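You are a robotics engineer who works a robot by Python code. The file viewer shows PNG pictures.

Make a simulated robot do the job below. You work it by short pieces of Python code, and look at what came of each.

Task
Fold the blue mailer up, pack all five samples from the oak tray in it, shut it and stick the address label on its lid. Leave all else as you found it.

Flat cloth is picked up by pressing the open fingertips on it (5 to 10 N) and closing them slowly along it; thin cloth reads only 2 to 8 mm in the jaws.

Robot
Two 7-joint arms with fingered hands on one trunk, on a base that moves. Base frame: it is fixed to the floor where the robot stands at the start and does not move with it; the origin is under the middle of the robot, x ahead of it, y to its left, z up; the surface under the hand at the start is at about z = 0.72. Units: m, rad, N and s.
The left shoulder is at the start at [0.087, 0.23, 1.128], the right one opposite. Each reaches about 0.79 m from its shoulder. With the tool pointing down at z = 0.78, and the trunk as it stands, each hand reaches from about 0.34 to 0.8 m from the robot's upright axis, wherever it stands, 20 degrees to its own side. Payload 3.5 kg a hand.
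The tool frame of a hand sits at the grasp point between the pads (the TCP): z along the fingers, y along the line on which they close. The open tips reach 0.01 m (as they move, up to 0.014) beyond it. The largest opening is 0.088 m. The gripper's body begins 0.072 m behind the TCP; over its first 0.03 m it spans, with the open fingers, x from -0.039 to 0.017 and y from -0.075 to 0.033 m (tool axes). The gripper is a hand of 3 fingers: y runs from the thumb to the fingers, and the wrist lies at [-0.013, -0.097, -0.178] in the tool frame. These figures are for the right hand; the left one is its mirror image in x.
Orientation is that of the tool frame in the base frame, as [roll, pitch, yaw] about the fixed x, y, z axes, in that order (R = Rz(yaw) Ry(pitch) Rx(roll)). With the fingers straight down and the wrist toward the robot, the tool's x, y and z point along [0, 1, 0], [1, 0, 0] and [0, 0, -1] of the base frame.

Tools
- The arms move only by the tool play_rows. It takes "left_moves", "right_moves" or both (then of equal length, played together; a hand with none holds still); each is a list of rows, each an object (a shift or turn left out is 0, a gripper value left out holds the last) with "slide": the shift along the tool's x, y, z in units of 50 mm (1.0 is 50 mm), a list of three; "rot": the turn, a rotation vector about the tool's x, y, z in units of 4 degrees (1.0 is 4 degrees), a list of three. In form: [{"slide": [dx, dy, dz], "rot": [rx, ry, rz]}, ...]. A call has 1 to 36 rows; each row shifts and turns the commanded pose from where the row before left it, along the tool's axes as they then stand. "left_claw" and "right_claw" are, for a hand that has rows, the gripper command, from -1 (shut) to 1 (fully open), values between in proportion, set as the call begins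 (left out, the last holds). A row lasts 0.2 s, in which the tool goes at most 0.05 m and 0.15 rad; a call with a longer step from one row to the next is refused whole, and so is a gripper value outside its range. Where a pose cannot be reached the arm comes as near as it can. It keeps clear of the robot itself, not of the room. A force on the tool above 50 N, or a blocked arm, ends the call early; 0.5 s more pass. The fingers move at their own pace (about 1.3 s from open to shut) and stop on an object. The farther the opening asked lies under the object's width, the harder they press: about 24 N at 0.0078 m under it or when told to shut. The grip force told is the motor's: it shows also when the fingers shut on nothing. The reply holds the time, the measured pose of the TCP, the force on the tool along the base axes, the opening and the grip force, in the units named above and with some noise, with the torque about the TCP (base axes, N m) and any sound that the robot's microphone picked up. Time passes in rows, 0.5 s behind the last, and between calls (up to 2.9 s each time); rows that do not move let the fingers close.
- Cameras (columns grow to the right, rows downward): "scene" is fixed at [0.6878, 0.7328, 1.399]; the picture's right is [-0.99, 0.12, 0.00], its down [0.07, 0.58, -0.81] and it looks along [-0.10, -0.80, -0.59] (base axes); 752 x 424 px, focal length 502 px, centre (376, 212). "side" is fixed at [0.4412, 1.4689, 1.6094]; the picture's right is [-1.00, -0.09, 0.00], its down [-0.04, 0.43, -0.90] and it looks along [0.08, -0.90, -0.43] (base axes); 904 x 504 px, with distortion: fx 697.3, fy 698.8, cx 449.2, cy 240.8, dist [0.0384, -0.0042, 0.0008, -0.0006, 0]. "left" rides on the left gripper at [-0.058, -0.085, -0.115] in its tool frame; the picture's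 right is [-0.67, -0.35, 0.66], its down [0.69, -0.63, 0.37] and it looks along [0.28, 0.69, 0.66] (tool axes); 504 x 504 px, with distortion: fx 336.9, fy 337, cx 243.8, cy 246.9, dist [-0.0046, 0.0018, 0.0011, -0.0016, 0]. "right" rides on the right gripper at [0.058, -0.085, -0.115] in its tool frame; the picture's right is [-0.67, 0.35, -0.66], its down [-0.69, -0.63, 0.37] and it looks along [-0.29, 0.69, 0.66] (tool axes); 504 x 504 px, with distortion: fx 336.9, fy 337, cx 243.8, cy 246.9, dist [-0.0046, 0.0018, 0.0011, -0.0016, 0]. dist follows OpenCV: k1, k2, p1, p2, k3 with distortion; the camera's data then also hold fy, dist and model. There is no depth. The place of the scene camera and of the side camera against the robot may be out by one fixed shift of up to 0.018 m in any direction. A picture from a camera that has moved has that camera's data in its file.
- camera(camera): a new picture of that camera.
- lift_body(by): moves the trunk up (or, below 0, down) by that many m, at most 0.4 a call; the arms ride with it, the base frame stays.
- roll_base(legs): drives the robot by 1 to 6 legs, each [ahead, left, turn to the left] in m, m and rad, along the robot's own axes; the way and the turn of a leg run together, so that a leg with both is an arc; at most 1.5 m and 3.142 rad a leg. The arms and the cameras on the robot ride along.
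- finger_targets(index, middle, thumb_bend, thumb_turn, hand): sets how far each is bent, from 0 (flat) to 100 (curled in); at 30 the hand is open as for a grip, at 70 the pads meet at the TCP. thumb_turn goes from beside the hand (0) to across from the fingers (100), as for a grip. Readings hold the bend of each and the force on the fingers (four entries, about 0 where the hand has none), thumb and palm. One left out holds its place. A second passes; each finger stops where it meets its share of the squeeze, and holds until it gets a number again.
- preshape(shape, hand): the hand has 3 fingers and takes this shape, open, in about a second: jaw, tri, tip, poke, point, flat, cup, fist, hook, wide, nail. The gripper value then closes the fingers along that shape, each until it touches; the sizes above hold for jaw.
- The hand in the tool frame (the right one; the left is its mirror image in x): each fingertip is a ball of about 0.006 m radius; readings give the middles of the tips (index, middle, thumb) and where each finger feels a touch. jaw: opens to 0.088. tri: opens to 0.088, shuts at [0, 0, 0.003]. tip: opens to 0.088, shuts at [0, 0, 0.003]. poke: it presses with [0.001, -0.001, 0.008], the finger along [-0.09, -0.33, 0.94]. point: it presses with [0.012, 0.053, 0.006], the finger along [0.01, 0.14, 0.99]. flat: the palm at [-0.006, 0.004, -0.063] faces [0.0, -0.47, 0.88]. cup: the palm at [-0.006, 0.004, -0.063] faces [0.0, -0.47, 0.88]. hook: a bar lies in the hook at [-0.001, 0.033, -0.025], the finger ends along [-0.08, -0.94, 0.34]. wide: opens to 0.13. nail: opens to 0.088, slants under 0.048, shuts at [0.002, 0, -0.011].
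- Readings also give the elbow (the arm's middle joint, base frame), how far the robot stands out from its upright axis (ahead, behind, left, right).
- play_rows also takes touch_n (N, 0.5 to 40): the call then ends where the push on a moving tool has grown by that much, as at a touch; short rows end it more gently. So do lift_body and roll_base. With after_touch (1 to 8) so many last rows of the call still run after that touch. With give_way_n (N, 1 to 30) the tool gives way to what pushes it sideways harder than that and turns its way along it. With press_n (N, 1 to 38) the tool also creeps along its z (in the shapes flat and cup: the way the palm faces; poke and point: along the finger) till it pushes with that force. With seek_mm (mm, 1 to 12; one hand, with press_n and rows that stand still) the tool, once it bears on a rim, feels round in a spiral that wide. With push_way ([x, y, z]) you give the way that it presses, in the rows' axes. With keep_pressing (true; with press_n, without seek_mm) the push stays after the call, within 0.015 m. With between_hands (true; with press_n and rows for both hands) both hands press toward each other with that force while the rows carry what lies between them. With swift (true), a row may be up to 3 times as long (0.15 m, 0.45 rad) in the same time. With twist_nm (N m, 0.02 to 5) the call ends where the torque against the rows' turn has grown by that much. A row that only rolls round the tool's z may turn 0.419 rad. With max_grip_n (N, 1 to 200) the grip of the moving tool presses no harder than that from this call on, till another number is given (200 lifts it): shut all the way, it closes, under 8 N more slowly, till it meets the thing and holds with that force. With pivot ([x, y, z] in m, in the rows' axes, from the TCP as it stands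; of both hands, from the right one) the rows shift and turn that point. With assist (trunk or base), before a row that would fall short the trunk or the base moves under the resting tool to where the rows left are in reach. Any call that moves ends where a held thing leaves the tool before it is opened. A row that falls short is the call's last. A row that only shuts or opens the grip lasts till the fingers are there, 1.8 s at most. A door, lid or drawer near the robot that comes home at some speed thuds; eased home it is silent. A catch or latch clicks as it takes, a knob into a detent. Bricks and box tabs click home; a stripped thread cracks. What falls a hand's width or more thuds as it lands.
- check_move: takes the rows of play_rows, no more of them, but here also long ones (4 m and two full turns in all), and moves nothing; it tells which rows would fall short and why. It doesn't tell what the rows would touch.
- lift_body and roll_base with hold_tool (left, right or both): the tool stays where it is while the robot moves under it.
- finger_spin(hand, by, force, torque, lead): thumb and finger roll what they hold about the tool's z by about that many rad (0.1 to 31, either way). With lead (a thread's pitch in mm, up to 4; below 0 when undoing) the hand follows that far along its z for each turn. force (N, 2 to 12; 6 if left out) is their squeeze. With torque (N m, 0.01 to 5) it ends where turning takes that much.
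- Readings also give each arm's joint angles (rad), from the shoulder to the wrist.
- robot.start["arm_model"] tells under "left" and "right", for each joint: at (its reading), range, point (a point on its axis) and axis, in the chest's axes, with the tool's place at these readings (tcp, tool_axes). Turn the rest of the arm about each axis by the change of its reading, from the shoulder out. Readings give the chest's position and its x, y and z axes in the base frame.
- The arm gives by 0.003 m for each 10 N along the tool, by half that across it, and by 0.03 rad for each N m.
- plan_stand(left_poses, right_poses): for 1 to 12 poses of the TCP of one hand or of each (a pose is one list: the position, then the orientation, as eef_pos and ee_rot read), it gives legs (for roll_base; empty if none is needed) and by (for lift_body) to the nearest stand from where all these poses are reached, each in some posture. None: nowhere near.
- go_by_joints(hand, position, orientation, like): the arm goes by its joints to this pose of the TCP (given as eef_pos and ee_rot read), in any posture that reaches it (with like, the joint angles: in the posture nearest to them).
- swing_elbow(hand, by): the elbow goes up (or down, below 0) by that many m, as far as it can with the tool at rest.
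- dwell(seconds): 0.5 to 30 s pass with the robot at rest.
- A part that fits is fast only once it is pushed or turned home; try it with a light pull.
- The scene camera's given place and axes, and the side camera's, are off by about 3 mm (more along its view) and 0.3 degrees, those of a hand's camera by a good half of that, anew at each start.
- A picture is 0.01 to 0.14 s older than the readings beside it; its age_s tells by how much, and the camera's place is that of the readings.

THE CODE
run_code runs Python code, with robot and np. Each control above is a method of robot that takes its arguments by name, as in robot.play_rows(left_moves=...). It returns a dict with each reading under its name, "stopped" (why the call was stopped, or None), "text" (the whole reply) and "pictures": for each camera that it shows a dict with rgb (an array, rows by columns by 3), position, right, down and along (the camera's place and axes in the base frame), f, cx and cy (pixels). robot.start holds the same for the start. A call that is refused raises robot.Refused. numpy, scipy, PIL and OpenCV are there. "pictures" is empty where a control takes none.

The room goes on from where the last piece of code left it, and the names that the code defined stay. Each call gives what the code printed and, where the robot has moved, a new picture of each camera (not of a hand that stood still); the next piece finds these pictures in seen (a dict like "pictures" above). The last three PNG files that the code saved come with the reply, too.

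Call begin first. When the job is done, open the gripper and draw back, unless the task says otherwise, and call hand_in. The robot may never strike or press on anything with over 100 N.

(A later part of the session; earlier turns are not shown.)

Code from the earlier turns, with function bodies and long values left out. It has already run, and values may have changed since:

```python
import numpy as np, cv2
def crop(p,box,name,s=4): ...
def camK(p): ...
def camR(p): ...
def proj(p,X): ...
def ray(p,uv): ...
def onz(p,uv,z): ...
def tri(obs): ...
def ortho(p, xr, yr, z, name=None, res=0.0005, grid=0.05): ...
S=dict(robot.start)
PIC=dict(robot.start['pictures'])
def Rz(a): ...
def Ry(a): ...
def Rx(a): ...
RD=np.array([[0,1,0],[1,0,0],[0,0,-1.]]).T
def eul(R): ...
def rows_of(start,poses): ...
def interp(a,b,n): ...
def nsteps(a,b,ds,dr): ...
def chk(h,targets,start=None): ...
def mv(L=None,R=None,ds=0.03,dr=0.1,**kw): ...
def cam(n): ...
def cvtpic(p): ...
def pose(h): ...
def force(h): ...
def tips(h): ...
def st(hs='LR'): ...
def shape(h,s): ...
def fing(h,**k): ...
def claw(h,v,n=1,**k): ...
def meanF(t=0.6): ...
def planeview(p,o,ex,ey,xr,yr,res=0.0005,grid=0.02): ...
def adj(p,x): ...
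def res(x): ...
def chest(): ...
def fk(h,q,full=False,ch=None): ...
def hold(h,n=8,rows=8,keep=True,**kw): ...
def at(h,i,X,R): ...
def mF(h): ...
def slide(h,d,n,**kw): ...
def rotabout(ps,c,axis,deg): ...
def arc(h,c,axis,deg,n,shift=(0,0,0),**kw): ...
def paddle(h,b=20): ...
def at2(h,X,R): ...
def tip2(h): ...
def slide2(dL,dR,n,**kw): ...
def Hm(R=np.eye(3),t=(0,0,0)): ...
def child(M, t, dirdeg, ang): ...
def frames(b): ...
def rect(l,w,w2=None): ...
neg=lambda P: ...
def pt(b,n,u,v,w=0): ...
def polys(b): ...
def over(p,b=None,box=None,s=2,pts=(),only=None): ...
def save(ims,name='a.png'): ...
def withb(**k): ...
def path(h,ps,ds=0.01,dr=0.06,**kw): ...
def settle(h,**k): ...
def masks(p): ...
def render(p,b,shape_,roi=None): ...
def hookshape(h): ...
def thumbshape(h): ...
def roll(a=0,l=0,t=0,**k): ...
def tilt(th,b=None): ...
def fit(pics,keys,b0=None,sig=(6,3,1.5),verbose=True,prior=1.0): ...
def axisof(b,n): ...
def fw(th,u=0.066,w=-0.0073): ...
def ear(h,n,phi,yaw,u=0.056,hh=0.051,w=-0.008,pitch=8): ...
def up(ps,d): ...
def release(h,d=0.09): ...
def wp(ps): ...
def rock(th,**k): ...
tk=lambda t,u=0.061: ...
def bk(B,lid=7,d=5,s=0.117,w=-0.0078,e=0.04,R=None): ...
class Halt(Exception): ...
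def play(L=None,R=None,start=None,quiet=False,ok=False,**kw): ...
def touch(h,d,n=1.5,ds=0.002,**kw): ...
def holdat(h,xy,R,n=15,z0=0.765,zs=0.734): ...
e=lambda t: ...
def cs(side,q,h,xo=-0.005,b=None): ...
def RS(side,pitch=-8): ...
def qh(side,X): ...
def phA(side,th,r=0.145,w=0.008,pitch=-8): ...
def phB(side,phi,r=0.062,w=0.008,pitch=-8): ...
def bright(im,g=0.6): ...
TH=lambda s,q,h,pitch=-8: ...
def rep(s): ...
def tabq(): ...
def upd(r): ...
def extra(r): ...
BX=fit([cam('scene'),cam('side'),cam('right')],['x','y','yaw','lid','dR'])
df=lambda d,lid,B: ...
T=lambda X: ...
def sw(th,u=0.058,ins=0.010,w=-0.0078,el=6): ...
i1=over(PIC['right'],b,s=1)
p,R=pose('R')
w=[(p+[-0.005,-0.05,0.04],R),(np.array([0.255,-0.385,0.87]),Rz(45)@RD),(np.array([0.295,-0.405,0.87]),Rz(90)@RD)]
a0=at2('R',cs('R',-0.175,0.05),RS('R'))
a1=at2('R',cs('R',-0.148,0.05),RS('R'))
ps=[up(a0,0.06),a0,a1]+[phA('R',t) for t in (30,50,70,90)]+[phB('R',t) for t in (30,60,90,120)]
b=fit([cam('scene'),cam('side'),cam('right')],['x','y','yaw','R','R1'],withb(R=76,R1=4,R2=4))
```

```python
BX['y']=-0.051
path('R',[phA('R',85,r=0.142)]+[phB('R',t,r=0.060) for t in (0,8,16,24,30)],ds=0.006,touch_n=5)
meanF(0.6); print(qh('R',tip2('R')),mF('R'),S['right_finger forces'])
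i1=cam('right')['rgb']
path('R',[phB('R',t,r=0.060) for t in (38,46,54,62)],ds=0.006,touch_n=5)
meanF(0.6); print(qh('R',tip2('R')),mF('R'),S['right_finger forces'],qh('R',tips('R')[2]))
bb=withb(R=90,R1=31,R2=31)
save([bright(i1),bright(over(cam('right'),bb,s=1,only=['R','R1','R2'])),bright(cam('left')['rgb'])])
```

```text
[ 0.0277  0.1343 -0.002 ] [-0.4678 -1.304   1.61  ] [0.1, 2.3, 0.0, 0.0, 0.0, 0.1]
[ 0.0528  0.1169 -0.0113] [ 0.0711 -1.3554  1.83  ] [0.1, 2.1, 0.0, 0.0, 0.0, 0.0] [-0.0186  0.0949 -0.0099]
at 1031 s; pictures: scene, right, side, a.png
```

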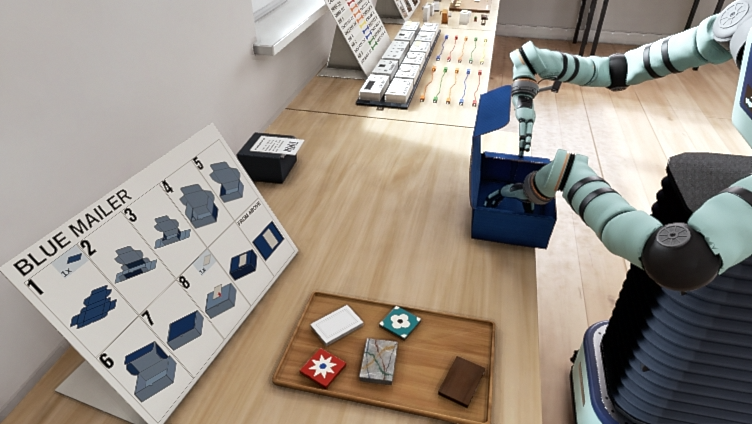

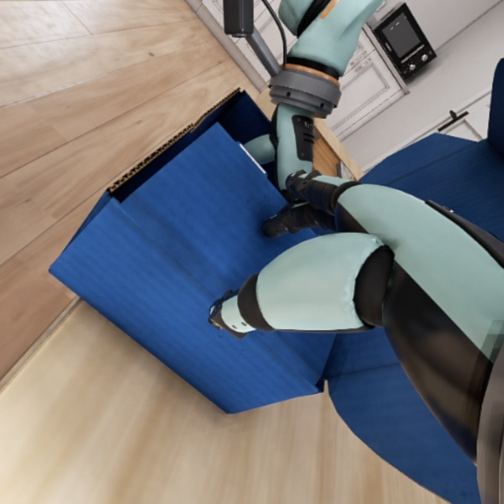

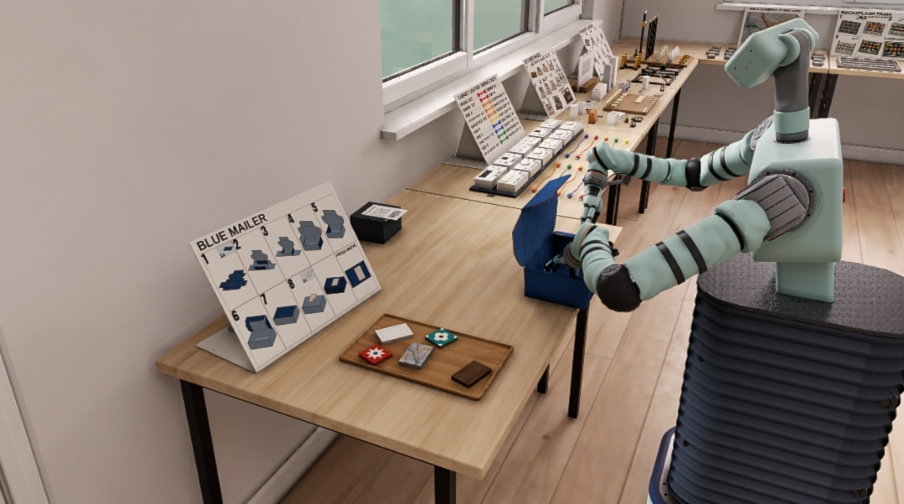

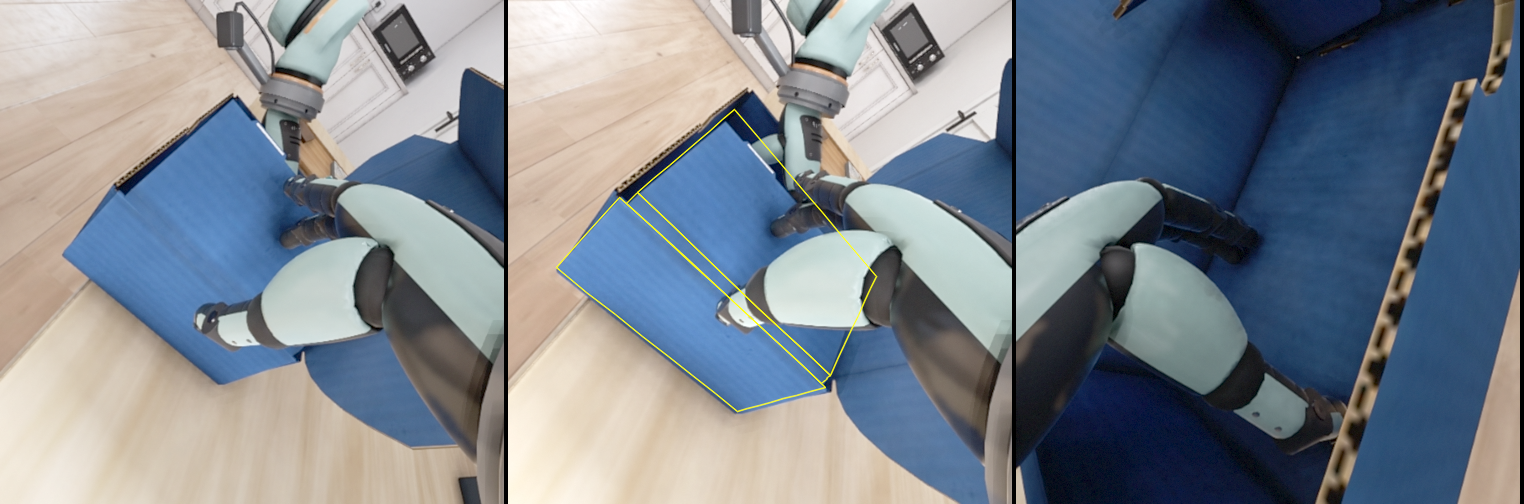

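```python
print(S['right_fingertips'],S['right_bend'])
settle('R',index=11,middle=15,thumb_bend=74); rep('R')
path('R',[TH('R',-0.015,0.079),TH('R',-0.010,0.068)],ds=0.004,touch_n=6); rep('R')
i1=cam('right')['rgb']
path('R',[TH('R',-0.009,0.052,-5)],ds=0.004,touch_n=6); rep('R'); print(S['right_fingertips'],S['right_bend'])
save([bright(i1),bright(cam('right')['rgb']),bright(cam('left')['rgb'])])
```

```text
[[0.0088, 0.0815, -0.0212], [-0.0014, 0.0641, 0.0002], [0.002, -0.001, 0.0012]] [0.0, 20.0, 79.0, 84.0]
R [[0.0084, 0.071, -0.01], [-0.011, 0.0673, 0.0016], [0.0066, -0.0006, 0.0001]] [11.0, 17.0, 74.0, 96.0]
idx [ 0.0499  0.1151 -0.0156] mid [ 0.0556  0.1148 -0.0013] th [-0.0196  0.0951 -0.014 ] [ 0.2 -0.5  0.9] [0.1, 1.1, 0.1, 0.1, 0.1, 0.0]
idx [ 0.0587  0.0882 -0.0094] mid [0.0666 0.0841 0.0009] th [-0.0094  0.067  -0.0059] [1.  0.7 1.4] [0.0, 1.8, 0.0, 0.0, 0.0, 0.1]
idx [ 0.0582  0.0678 -0.013 ] mid [ 0.0656  0.0635 -0.0043] th [-0.011   0.0503 -0.0044] [0.3 0.2 1.5] [0.0, 1.8, 0.0, 0.0, 0.1, 0.1]
[[0.0091, 0.0693, -0.0101], [0.0003, 0.0763, -0.0052], [0.0008, -0.0012, 0.0012]] [12.0, 11.0, 79.0, 87.0]
at 1044 s; pictures: scene, right, side, a.png
```

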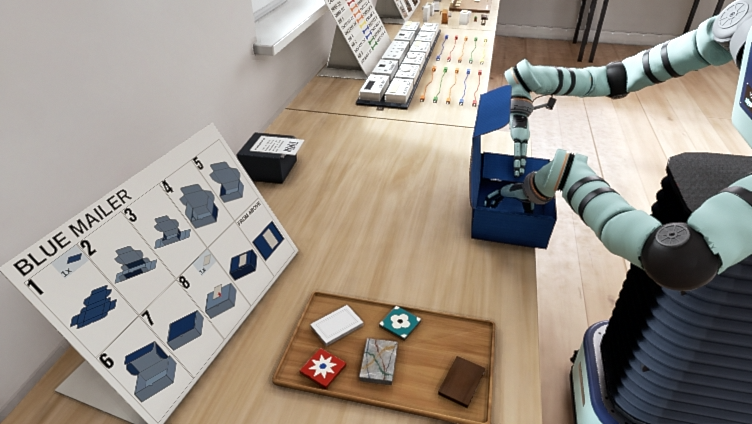

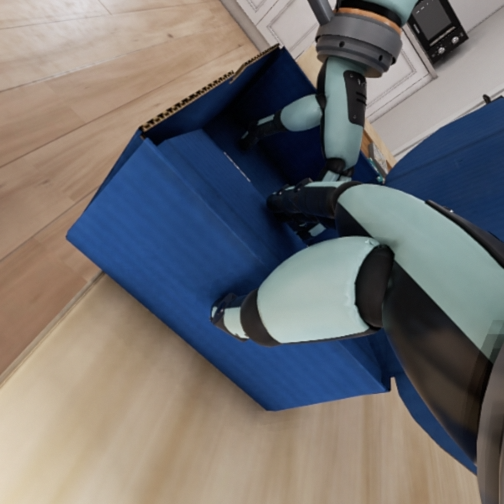

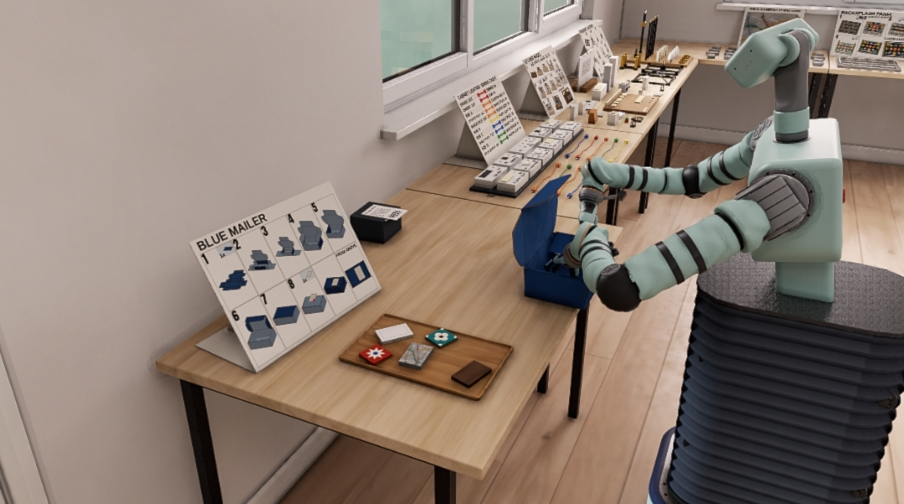

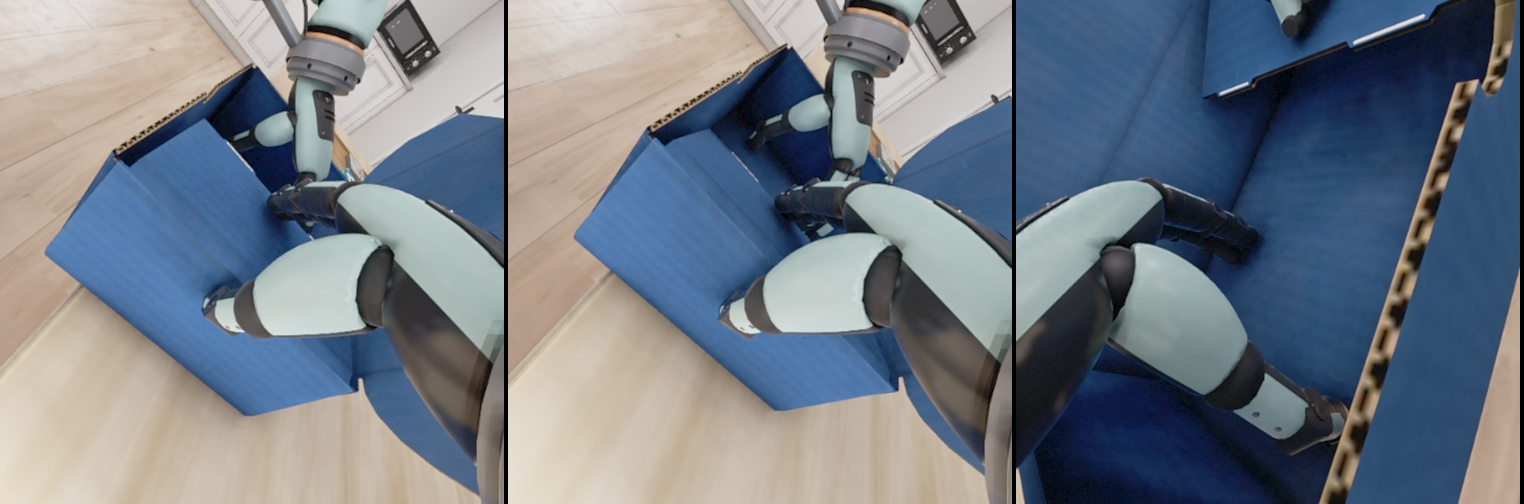

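```python
hold('L',28); st('L')
fing('R',index=24,middle=24,thumb_bend=74); rep('R')
slide('R',[0,0,-0.009],5)
ims=[]
for v in (34,44):
    fing('R',index=v,middle=v,thumb_bend=74); rep('R'); ims.append(bright(cv2.resize(cam('left')['rgb'][:150,200:504],None,fx=2,fy=2)))
print(qh('R',pose('R')[0]))
save([bright(cam('right')['rgb']),np.vstack(ims)])
```

```text
L [ 0.3061 -0.0006  0.7302] z [ 0.03 -0.02 -1.  ] y [ 0.82 -0.57  0.03] F [-0.8  0.4 28. ] w 0.0757 jaw ff [0.0, 14.0, 0.0, 0.0, 14.3, 0.0] q [ 1.02  0.74 -1.13  1.8   0.88 -1.13  1.08]
idx [ 0.0499  0.0602 -0.0104] mid [0.0488 0.0532 0.0056] th [-0.01    0.0516 -0.0092] [-0.6  2.1  1.6] [0.1, 2.2, 0.0, 0.1, 0.1, 0.0]
idx [ 0.0339  0.0421 -0.0098] mid [0.0447 0.0438 0.0036] th [-0.0082  0.0416 -0.0102] [-0.2  3.2 -0.1] [2.8, 0.1, 0.0, 0.1, 0.1, 0.0]
idx [ 0.0284  0.0442 -0.0098] mid [0.0304 0.0438 0.0031] th [-0.0089  0.0438 -0.0076] [0.  1.1 0.7] [1.8, 0.0, 0.0, 0.1, 1.1, 0.0]
[-0.0089  0.0439 -0.0046]
at 1055 s; pictures: scene, right, side, a.png
```

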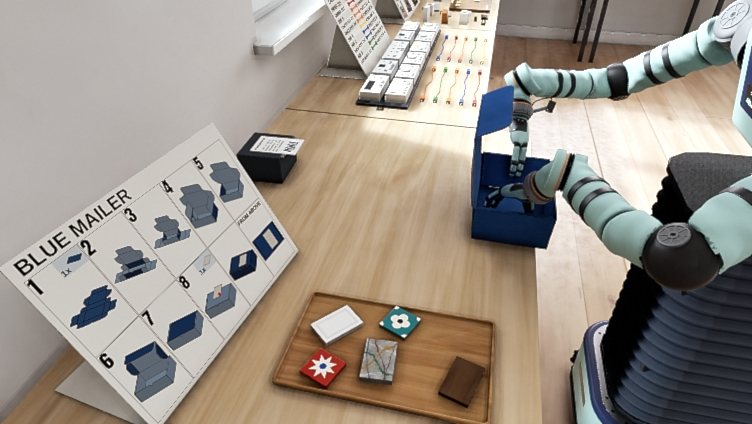

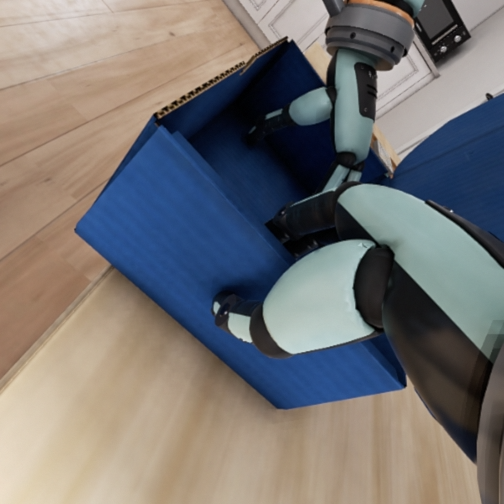

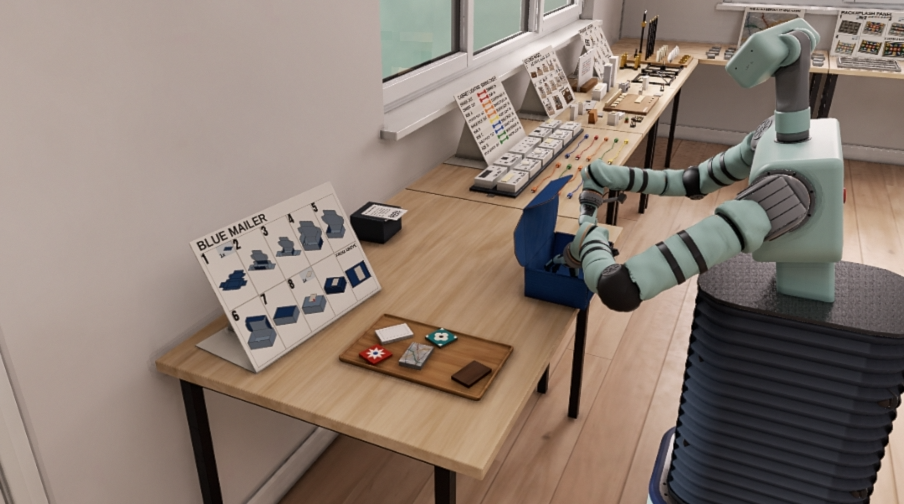

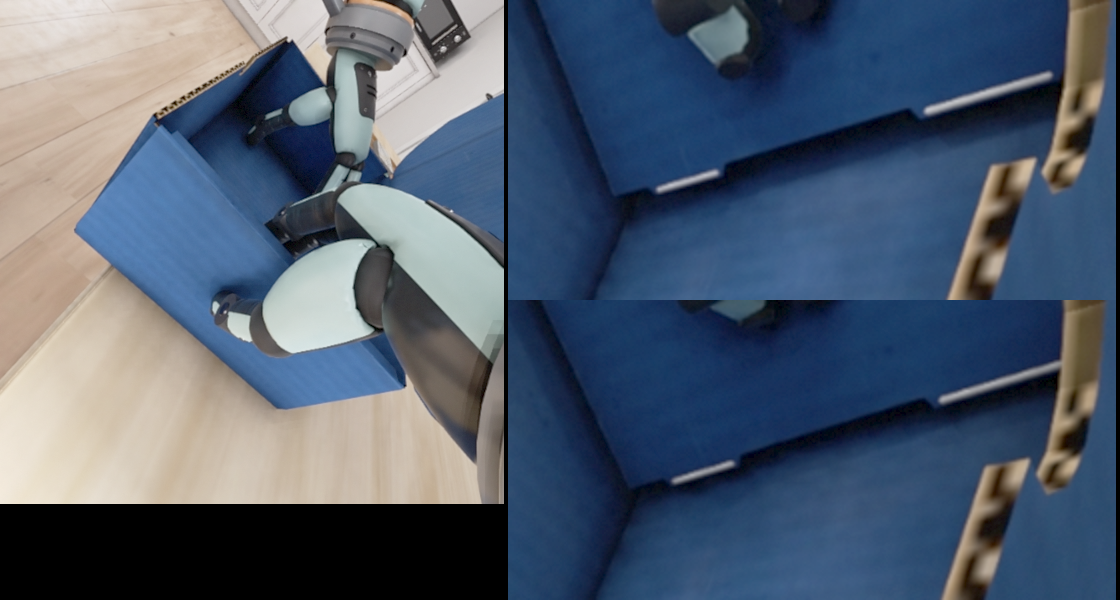

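```python
def tabq2():
    p=cam('left'); im=p['rgb'].astype(int); m=(im.min(2)>0.55*im.max(2))&(im[...,2]>55)&(im[...,2]>=im[...,0]-4)
    m[110:]=0; m[:,:255]=0; m[:,470:]=0; m[:50,:380]=0
    n,l,s,c=cv2.connectedComponentsWithStats(m.astype(np.uint8))
    return [(qh('R',onz(p,[c[i]],0.7235)[0])[[0,2]].tolist(),int(s[i,4])) for i in range(1,n) if s[i,4]>8]
tv=lambda:bright(cv2.resize(PIC['left']['rgb'][:130,220:504],None,fx=2,fy=2))
print(tabq2())
slide('R',[0,0,-0.009],5,touch_n=8); rep('R'); print(tabq2())
slide('R',[0,0,-0.008],5,touch_n=8); rep('R'); print(tabq2())
ims=[]
for v in (52,60,68):
    r=fing('R',index=v,middle=v,thumb_bend=74); rep('R'); print(tabq2()); ims.append(tv())
save([bright(cam('right')['rgb']),np.vstack(ims)])
```

```text
[([0.0295, -0.036], 187), ([0.0296, 0.0467], 97), ([0.0603, -0.0497], 19), ([0.0625, -0.0526], 14)]
  >> stopped in row 5 (right hand): the held thing left the tool; the commanded pose is now the measured one
idx [ 0.025   0.0339 -0.0095] mid [0.0254 0.0366 0.0053] th [-0.0079  0.0346 -0.0042] [0.5 0.7 0.5] [2.5, 0.0, 0.1, 0.1, 3.3, 0.0]
[([0.027, -0.0362], 144), ([0.027, 0.045], 89), ([0.0619, -0.0494], 11), ([0.0637, -0.0529], 14)]
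idx [ 0.0266  0.0275 -0.0086] mid [0.0288 0.0281 0.004 ] th [-0.0064  0.0285 -0.0043] [0.1 0.4 3. ] [3.6, 2.6, 0.0, 0.1, 5.0, 0.1]
[([0.0274, -0.0362], 157), ([0.0277, 0.0441], 96), ([0.0607, -0.0502], 19)]
idx [ 0.0252  0.0294 -0.0092] mid [0.026  0.0289 0.0051] th [-0.0073  0.0293 -0.0041] [0.6 6.4 3.9] [5.7, 5.6, 0.0, 0.0, 3.7, 0.1]
[([0.026, -0.0361], 140), ([0.0263, 0.044], 92), ([0.0614, -0.0505], 14)]
idx [ 0.0254  0.028  -0.0101] mid [0.0254 0.0286 0.0054] th [-0.0075  0.0291 -0.0049] [0.5 6.6 5.8] [8.0, 8.9, 0.0, 0.0, 9.0, 0.0]
[([0.0242, -0.0356], 139), ([0.0244, 0.0452], 92), ([0.0604, -0.0503], 18)]
idx [ 0.0264  0.0299 -0.0089] mid [0.0258 0.028  0.0061] th [-0.0065  0.0289 -0.0029] [0.6 8.5 5.7] [8.5, 8.0, 0.0, 0.1, 7.2, 0.0]
[([0.024, -0.0359], 136), ([0.0241, 0.0454], 88), ([0.059, -0.0502], 18)]
at 1067 s; pictures: scene, right, side, a.png
```

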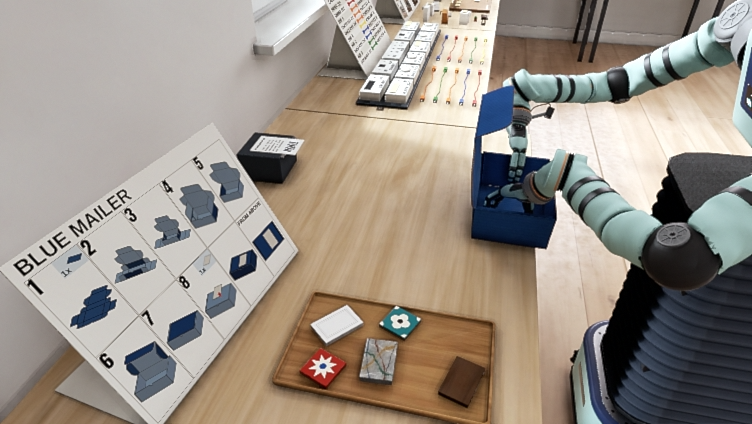

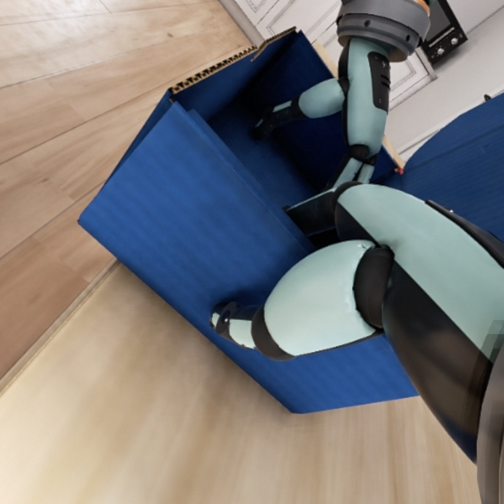

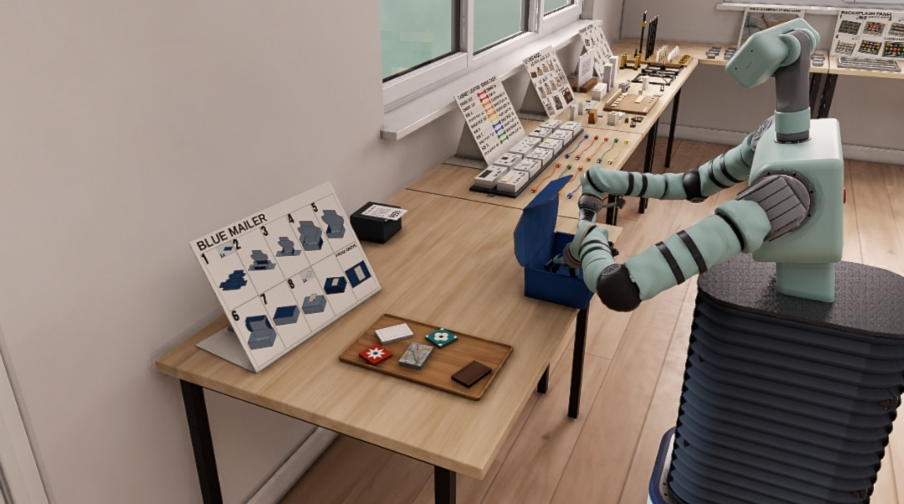

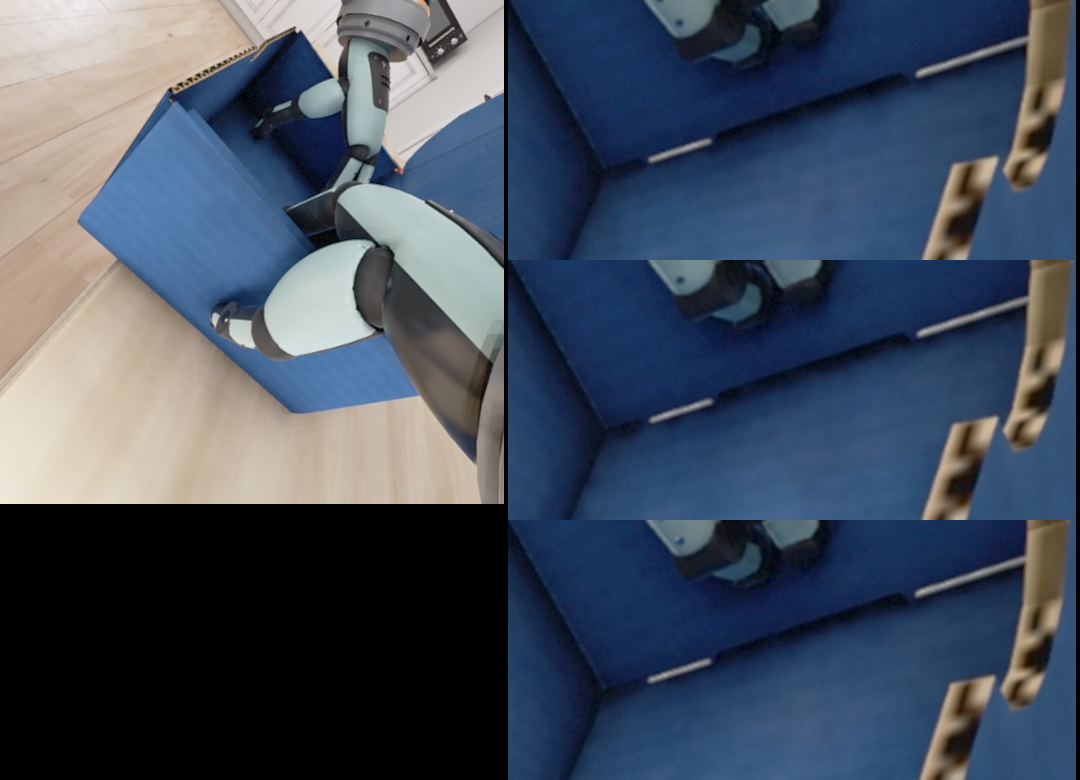

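```python
ims=[]
for i in range(4):
    r=slide('R',[0,0.0004,0.002],3); rep('R'); print(tabq2()[:2]); ims.append(tv()[40:220])
    if mF('R')[2]<-7: break
save([bright(cam('right')['rgb']),np.vstack(ims)])
```

```text
idx [ 0.0248  0.0305 -0.0087] mid [0.0257 0.0283 0.0059] th [-0.0066  0.0294 -0.0031] [0.2 8.7 2.8] [7.7, 7.3, 0.0, 0.1, 6.4, 0.0]
[([0.0242, -0.0357], 140), ([0.0246, 0.0446], 88)]
idx [ 0.0239  0.0315 -0.0086] mid [0.024  0.0296 0.0058] th [-0.0075  0.0306 -0.003 ] [0.5 7.4 0.1] [7.1, 6.6, 0.1, 0.0, 6.4, 0.0]
[([0.0225, -0.0347], 140), ([0.0227, 0.0466], 85)]
idx [ 0.024   0.0319 -0.0087] mid [0.024  0.03   0.0057] th [-0.0074  0.031  -0.0031] [ 1.2  7.4 -0.4] [6.7, 6.4, 0.0, 0.1, 6.1, 0.0]
[([0.022, -0.0344], 150), ([0.0222, 0.0469], 96)]
idx [ 0.02    0.0329 -0.0086] mid [0.0202 0.0309 0.0055] th [-0.0095  0.032  -0.003 ] [ 1.3  7.1 -1. ] [5.3, 4.8, 0.0, 0.0, 4.6, 0.0]
[([0.0183, -0.0345], 131), ([0.0186, 0.0466], 94)]
at 1076 s; pictures: scene, side, a.png
```

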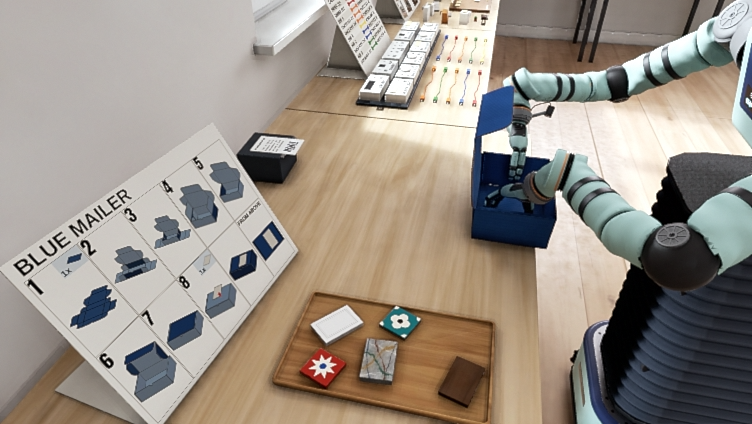

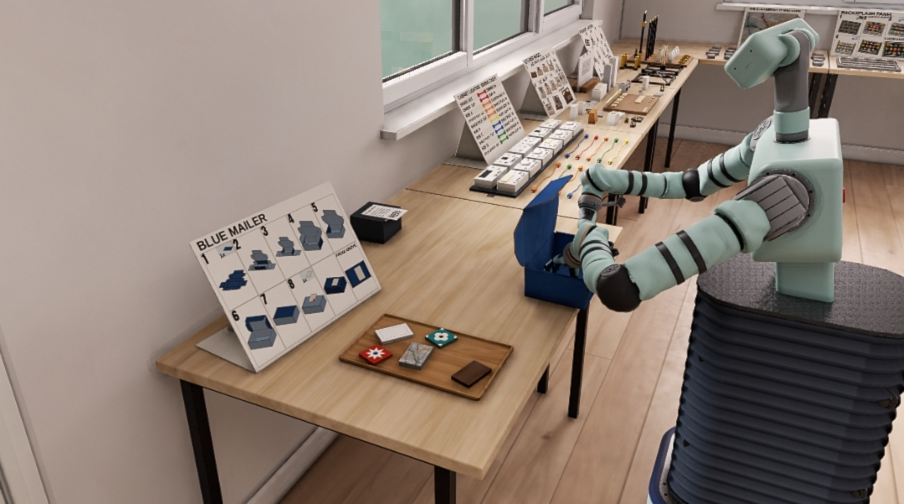

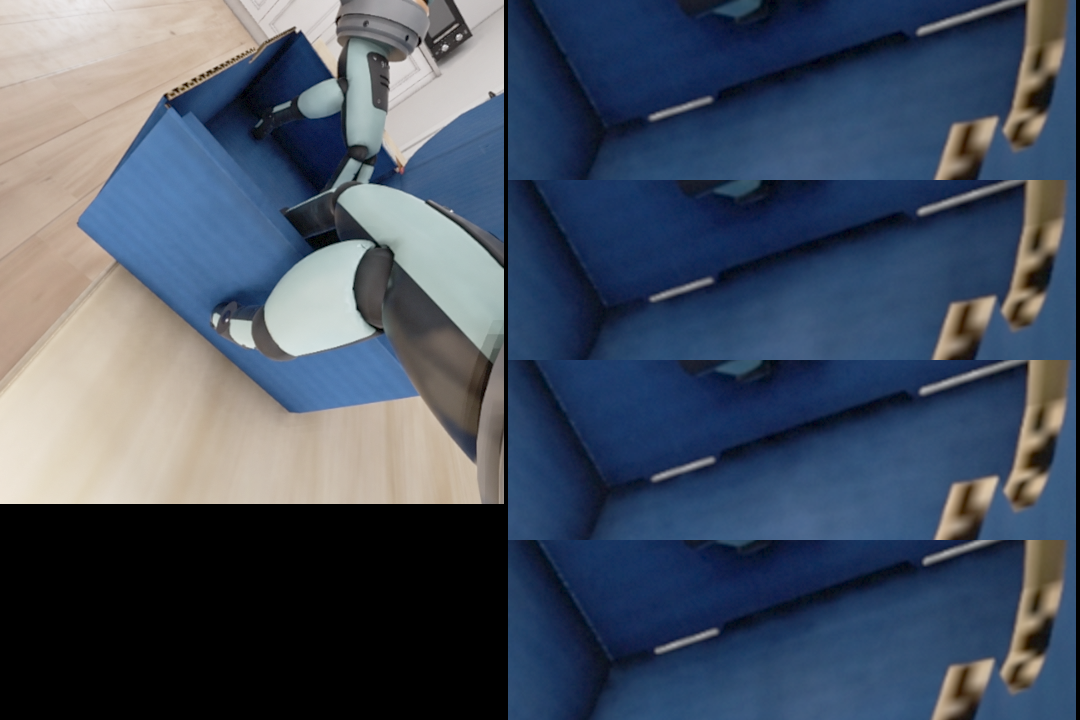

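```python
ims=[]
for i in range(4):
    r=fing('R',index=72,middle=72,thumb_bend=78); rep('R'); q=tabq2(); print(q[:2]); ims.append(tv()[20:200])
    if 'click' in r['text'] or not q or q[0][0][0]<0.009: break
    if mF('R')[2]>-6: r=slide('R',[0,0.001 if mF('R')[1]>5 else 0,0.0015],3)
    if 'click' in r['text']: break
st('L')
save([bright(cam('right')['rgb']),np.vstack(ims)])
```

```text
idx [ 0.0187  0.0308 -0.0083] mid [0.0186 0.0303 0.0065] th [-0.0084  0.0329 -0.0022] [ 0.6  5.6 -0.1] [6.8, 6.9, 0.0, 0.1, 8.9, 0.1]
[([0.0176, -0.0353], 114), ([0.0178, 0.0448], 83)]
idx [ 0.0187  0.0304 -0.009 ] mid [0.019  0.0301 0.0057] th [-0.0078  0.032  -0.0034] [ 0.8  4.4 -1. ] [6.4, 6.6, 0.1, 0.0, 9.0, 0.1]
[([0.0165, -0.0352], 95), ([0.0167, 0.0433], 66)]
idx [ 0.0168  0.0325 -0.009 ] mid [0.017  0.0307 0.0058] th [-0.0074  0.0338 -0.0026] [ 1.   4.7 -3. ] [6.3, 6.5, 0.1, 0.0, 8.7, 0.0]
[([0.0147, -0.0355], 97), ([0.0148, 0.0436], 70)]
idx [ 0.0174  0.0309 -0.0106] mid [0.0172 0.0319 0.0054] th [-0.0069  0.0347 -0.0047] [ 0.3  4.5 -3.5] [6.5, 5.6, 0.0, 0.0, 8.0, 0.0]
[([0.0124, -0.0351], 100), ([0.0125, 0.0433], 75)]
L [ 0.3055 -0.0022  0.7312] z [ 0.03 -0.02 -1.  ] y [ 0.82 -0.57  0.03] F [-1.   0.2 27.8] w 0.0753 jaw ff [0.1, 13.7, 0.0, 0.0, 14.0, 0.1] q [ 1.02  0.74 -1.12  1.81  0.88 -1.13  1.08]
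at 1089 s; pictures: scene, right, side, a.png
```

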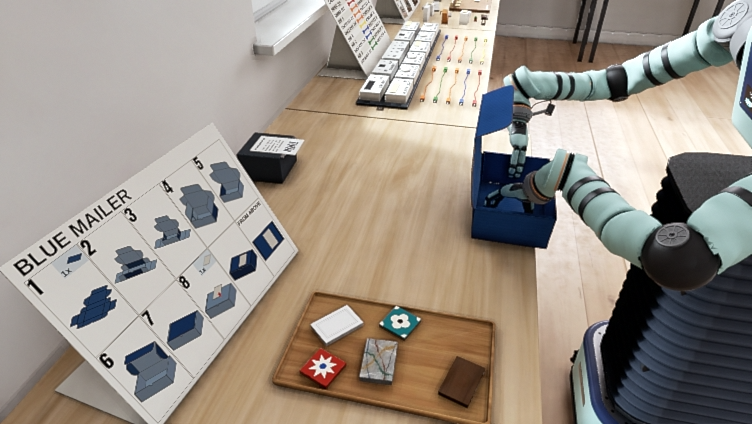

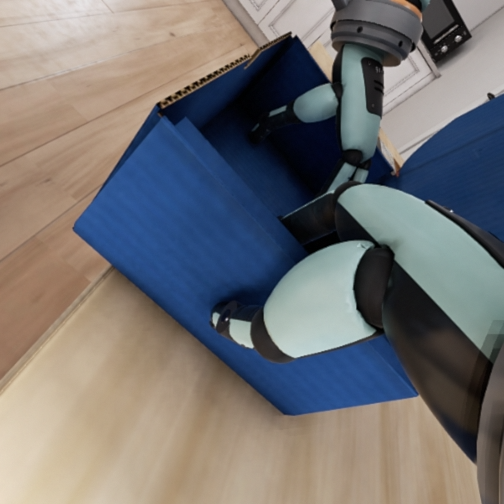

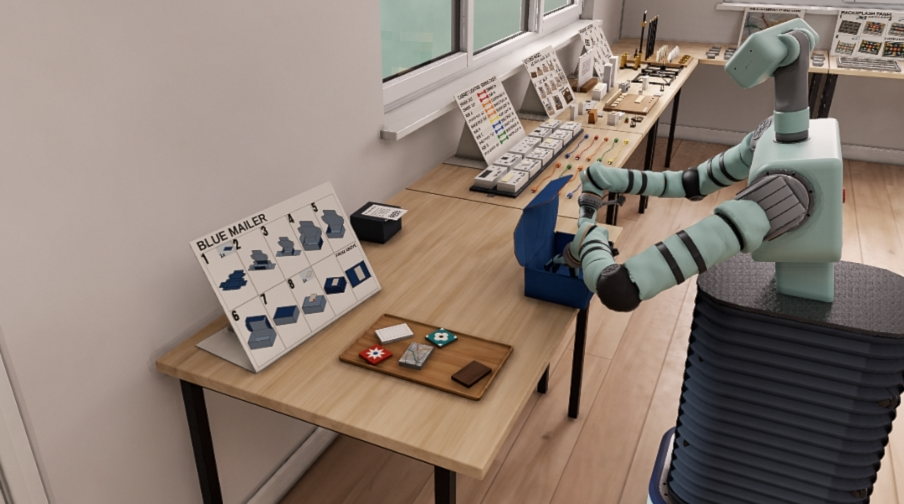

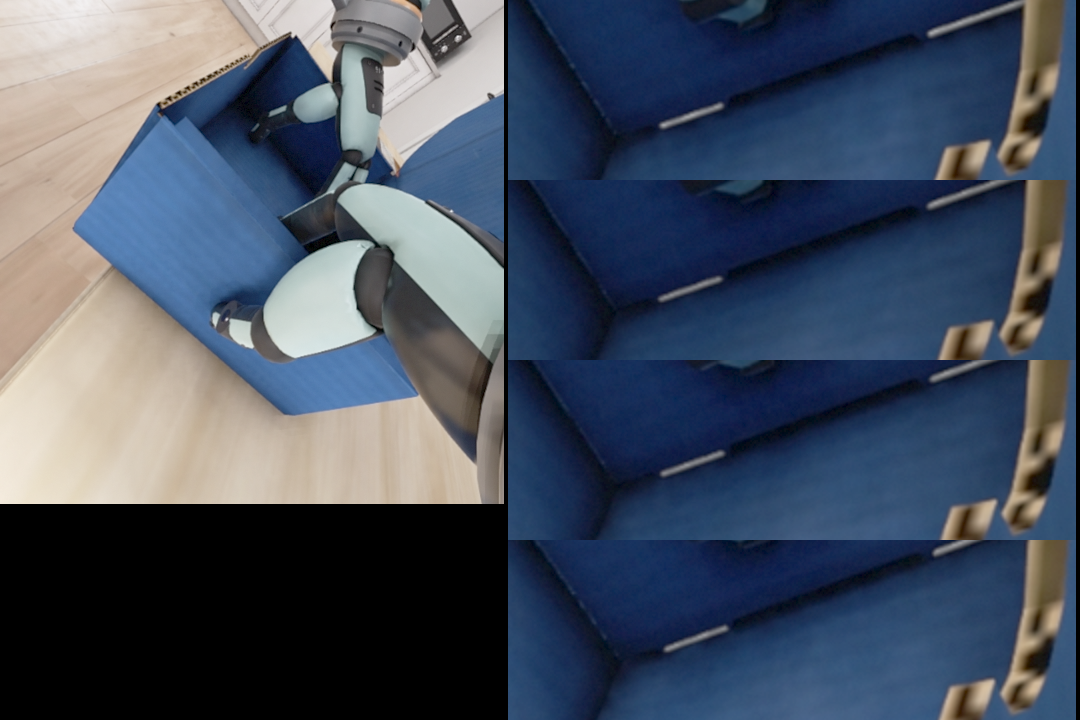

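```python
ims=[]
for v in (72,78,78,84):
    if mF('R')[2]>-6: r=slide('R',[0,0.0007 if mF('R')[1]>4 else 0,0.0015],3)
    r=fing('R',index=v,middle=v,thumb_bend=80); rep('R'); q=tabq2(); print(q[:2]); ims.append(tv()[0:180])
    if 'click' in r['text'] or not q or q[0][0][0]<0.0065: break
save([bright(cam('right')['rgb']),np.vstack(ims)])
```

```text
idx [ 0.013   0.0366 -0.0085] mid [0.0132 0.0348 0.0061] th [-0.0071  0.0386 -0.0035] [-0.   0.8 -4.9] [5.4, 5.3, 0.0, 0.0, 10.1, 0.0]
[([0.0029, -0.0287], 21), ([0.003, 0.0521], 29)]
at 1093 s; pictures: scene, right, side, a.png
```

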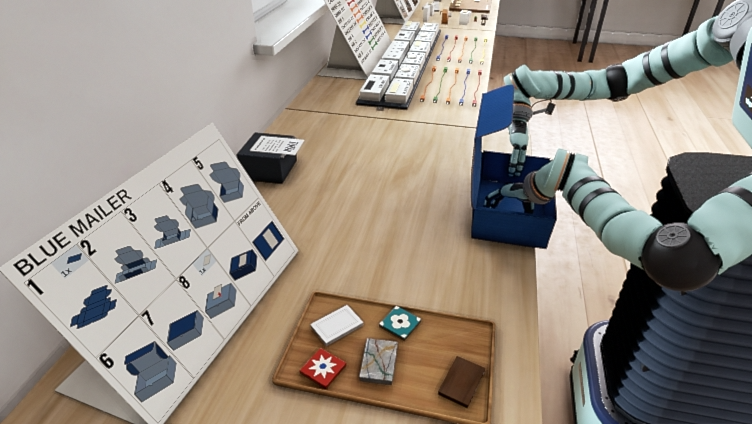

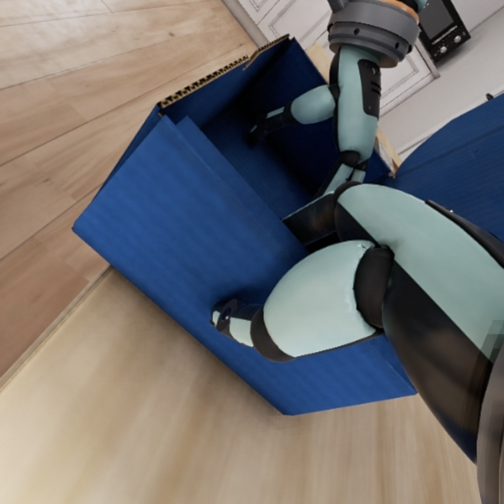

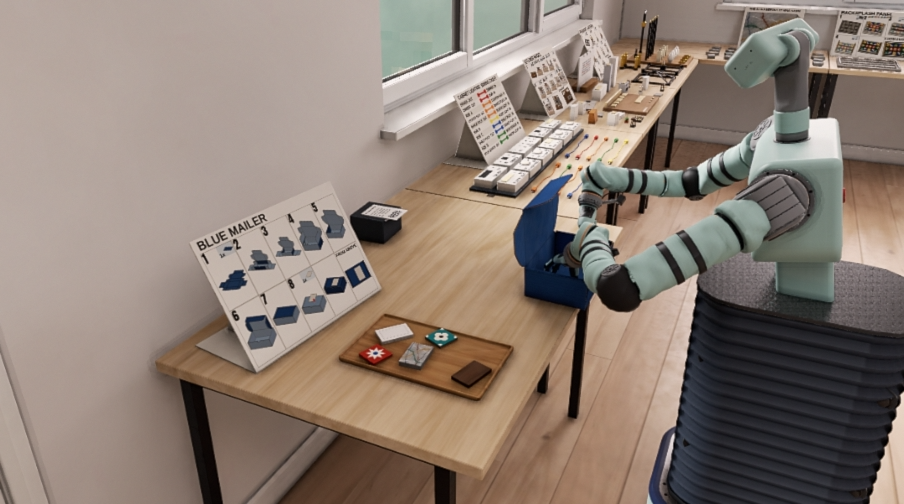

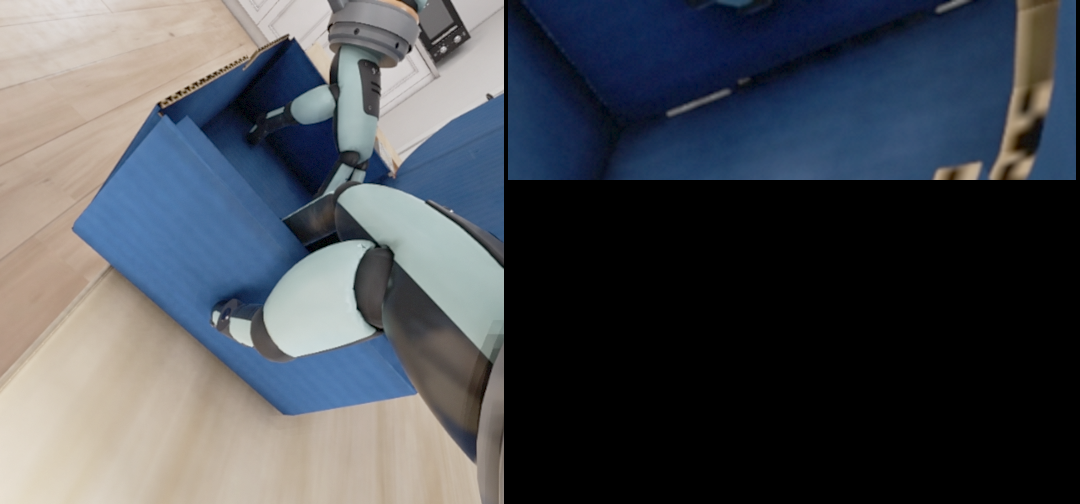

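```python
ims=[]
for i in range(6):
    r=slide('R',[0,0,-0.0025],3); rep('R'); cam('left'); ims.append(tv()[0:150])
    if mF('R')[2]>7: break
save([bright(cam('right')['rgb']),np.vstack(ims)])
```

```text
idx [ 0.012   0.0363 -0.0079] mid [0.0127 0.0349 0.0076] th [-0.0073  0.0377 -0.0027] [-1.3 -0.2 -4.4] [4.6, 4.8, 0.0, 0.0, 10.0, 0.0]
idx [ 0.0104  0.0339 -0.0085] mid [0.011  0.0325 0.007 ] th [-0.0081  0.0364 -0.0038] [-0.1  0.8 -3.6] [5.1, 5.0, 0.0, 0.0, 9.2, 0.0]
idx [ 0.01    0.0335 -0.0085] mid [0.0104 0.0323 0.0071] th [-0.0059  0.0369 -0.0036] [ 0.5 -0.5 -0.1] [5.4, 5.3, 0.0, 0.0, 11.1, 0.0]
idx [ 0.0117  0.0316 -0.0083] mid [0.0121 0.0304 0.0073] th [-0.005   0.0349 -0.0031] [-2.5 -2.2  1.4] [5.1, 5.2, 0.0, 0.0, 12.9, 0.0]
idx [ 0.0095  0.032  -0.0082] mid [0.0099 0.0309 0.0074] th [-0.0072  0.0353 -0.0031] [-2.  -2.8  6.1] [5.4, 5.7, 0.1, 0.0, 14.2, 0.1]
  SOUND heard: click, click t 1105.6
idx [ 0.0093  0.0313 -0.0093] mid [0.0098 0.0302 0.0063] th [-0.0073  0.0346 -0.0042] [-2.7 -4.7 12.3] [5.6, 6.2, 0.0, 0.0, 16.6, 0.1]
at 1107 s; pictures: scene, right, side, a.png
```

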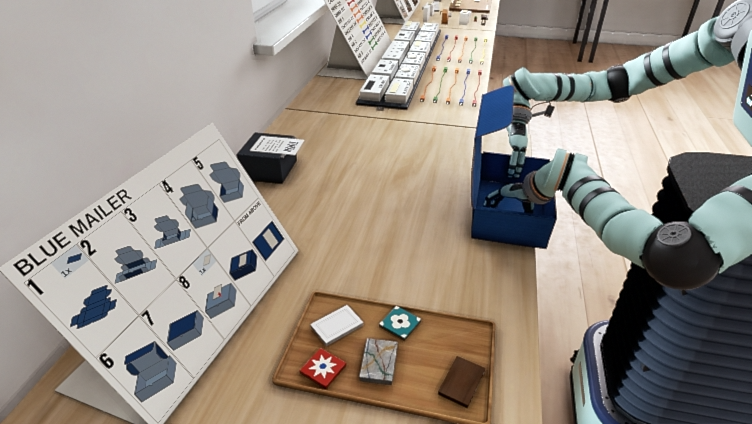

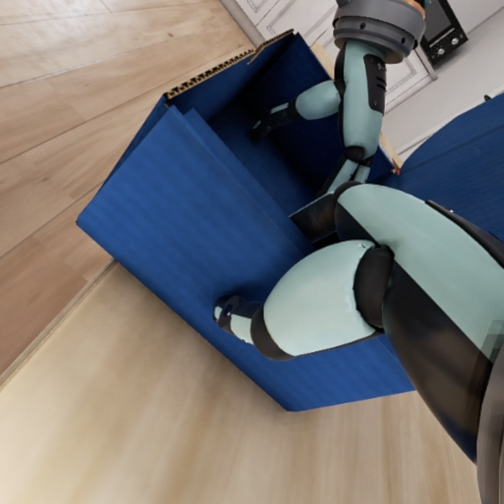

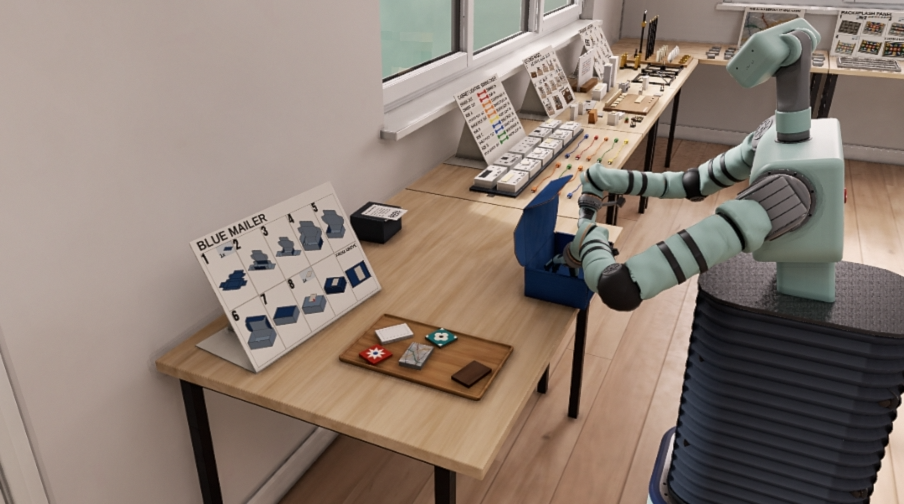

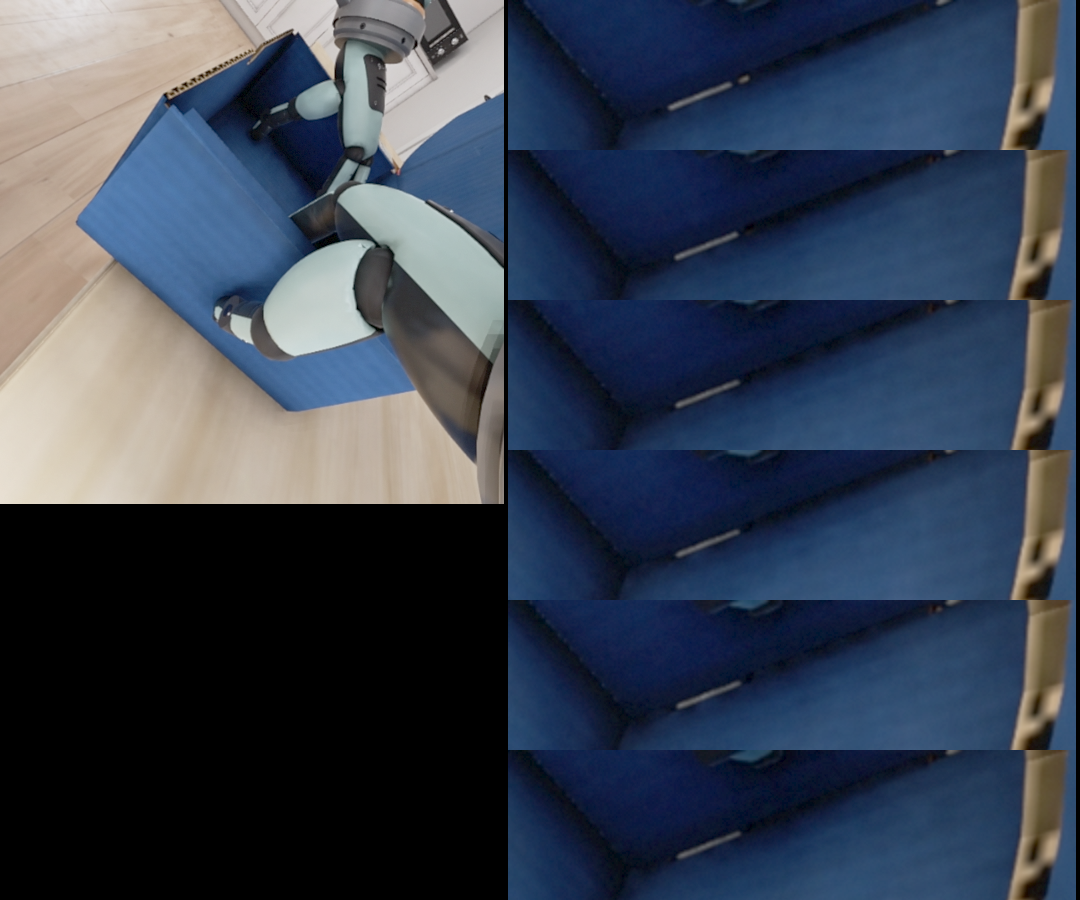

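```python
fing('R',index=50,middle=50,thumb_bend=55); rep('R')
fing('R',index=45,middle=45,thumb_bend=45); rep('R')
slide('R',[0,0,0.075],15)
mv(R=([0.27,-0.224,0.90],Rz(70)@Ry(10)@RD))
BX.update(R=90,R1=90,R2=90,eFR=90,eBR=90)
b=fit([cam('scene'),cam('side'),cam('right')],['x','y','yaw','lid','F'])
save([bright(over(PIC['right'],b,s=1.2,only=['base','R','R1','R2','lid'])),bright(cam('left')['rgb'])])
```

```text
SOUND heard: click, click t 1110.0
idx [ 0.0219  0.0282 -0.008 ] mid [0.023  0.0272 0.0074] th [-0.0284  0.0244  0.0003] [ 0.3  0.3 -0.4] [0.0, 0.0, 0.1, 0.1, 0.1, 0.1]
idx [ 0.028   0.028  -0.0082] mid [0.0279 0.0283 0.0078] th [-0.0378  0.0235  0.0024] [ 0.3  0.  -0.2] [0.0, 0.0, 0.1, 0.0, 0.0, 0.0]
fit 830 {'x': 0.3064, 'y': -0.052, 'yaw': -0.7, 'lid': 1.7, 'F': 87.1}
at 1119 s; pictures: scene, right, side, a.png
```

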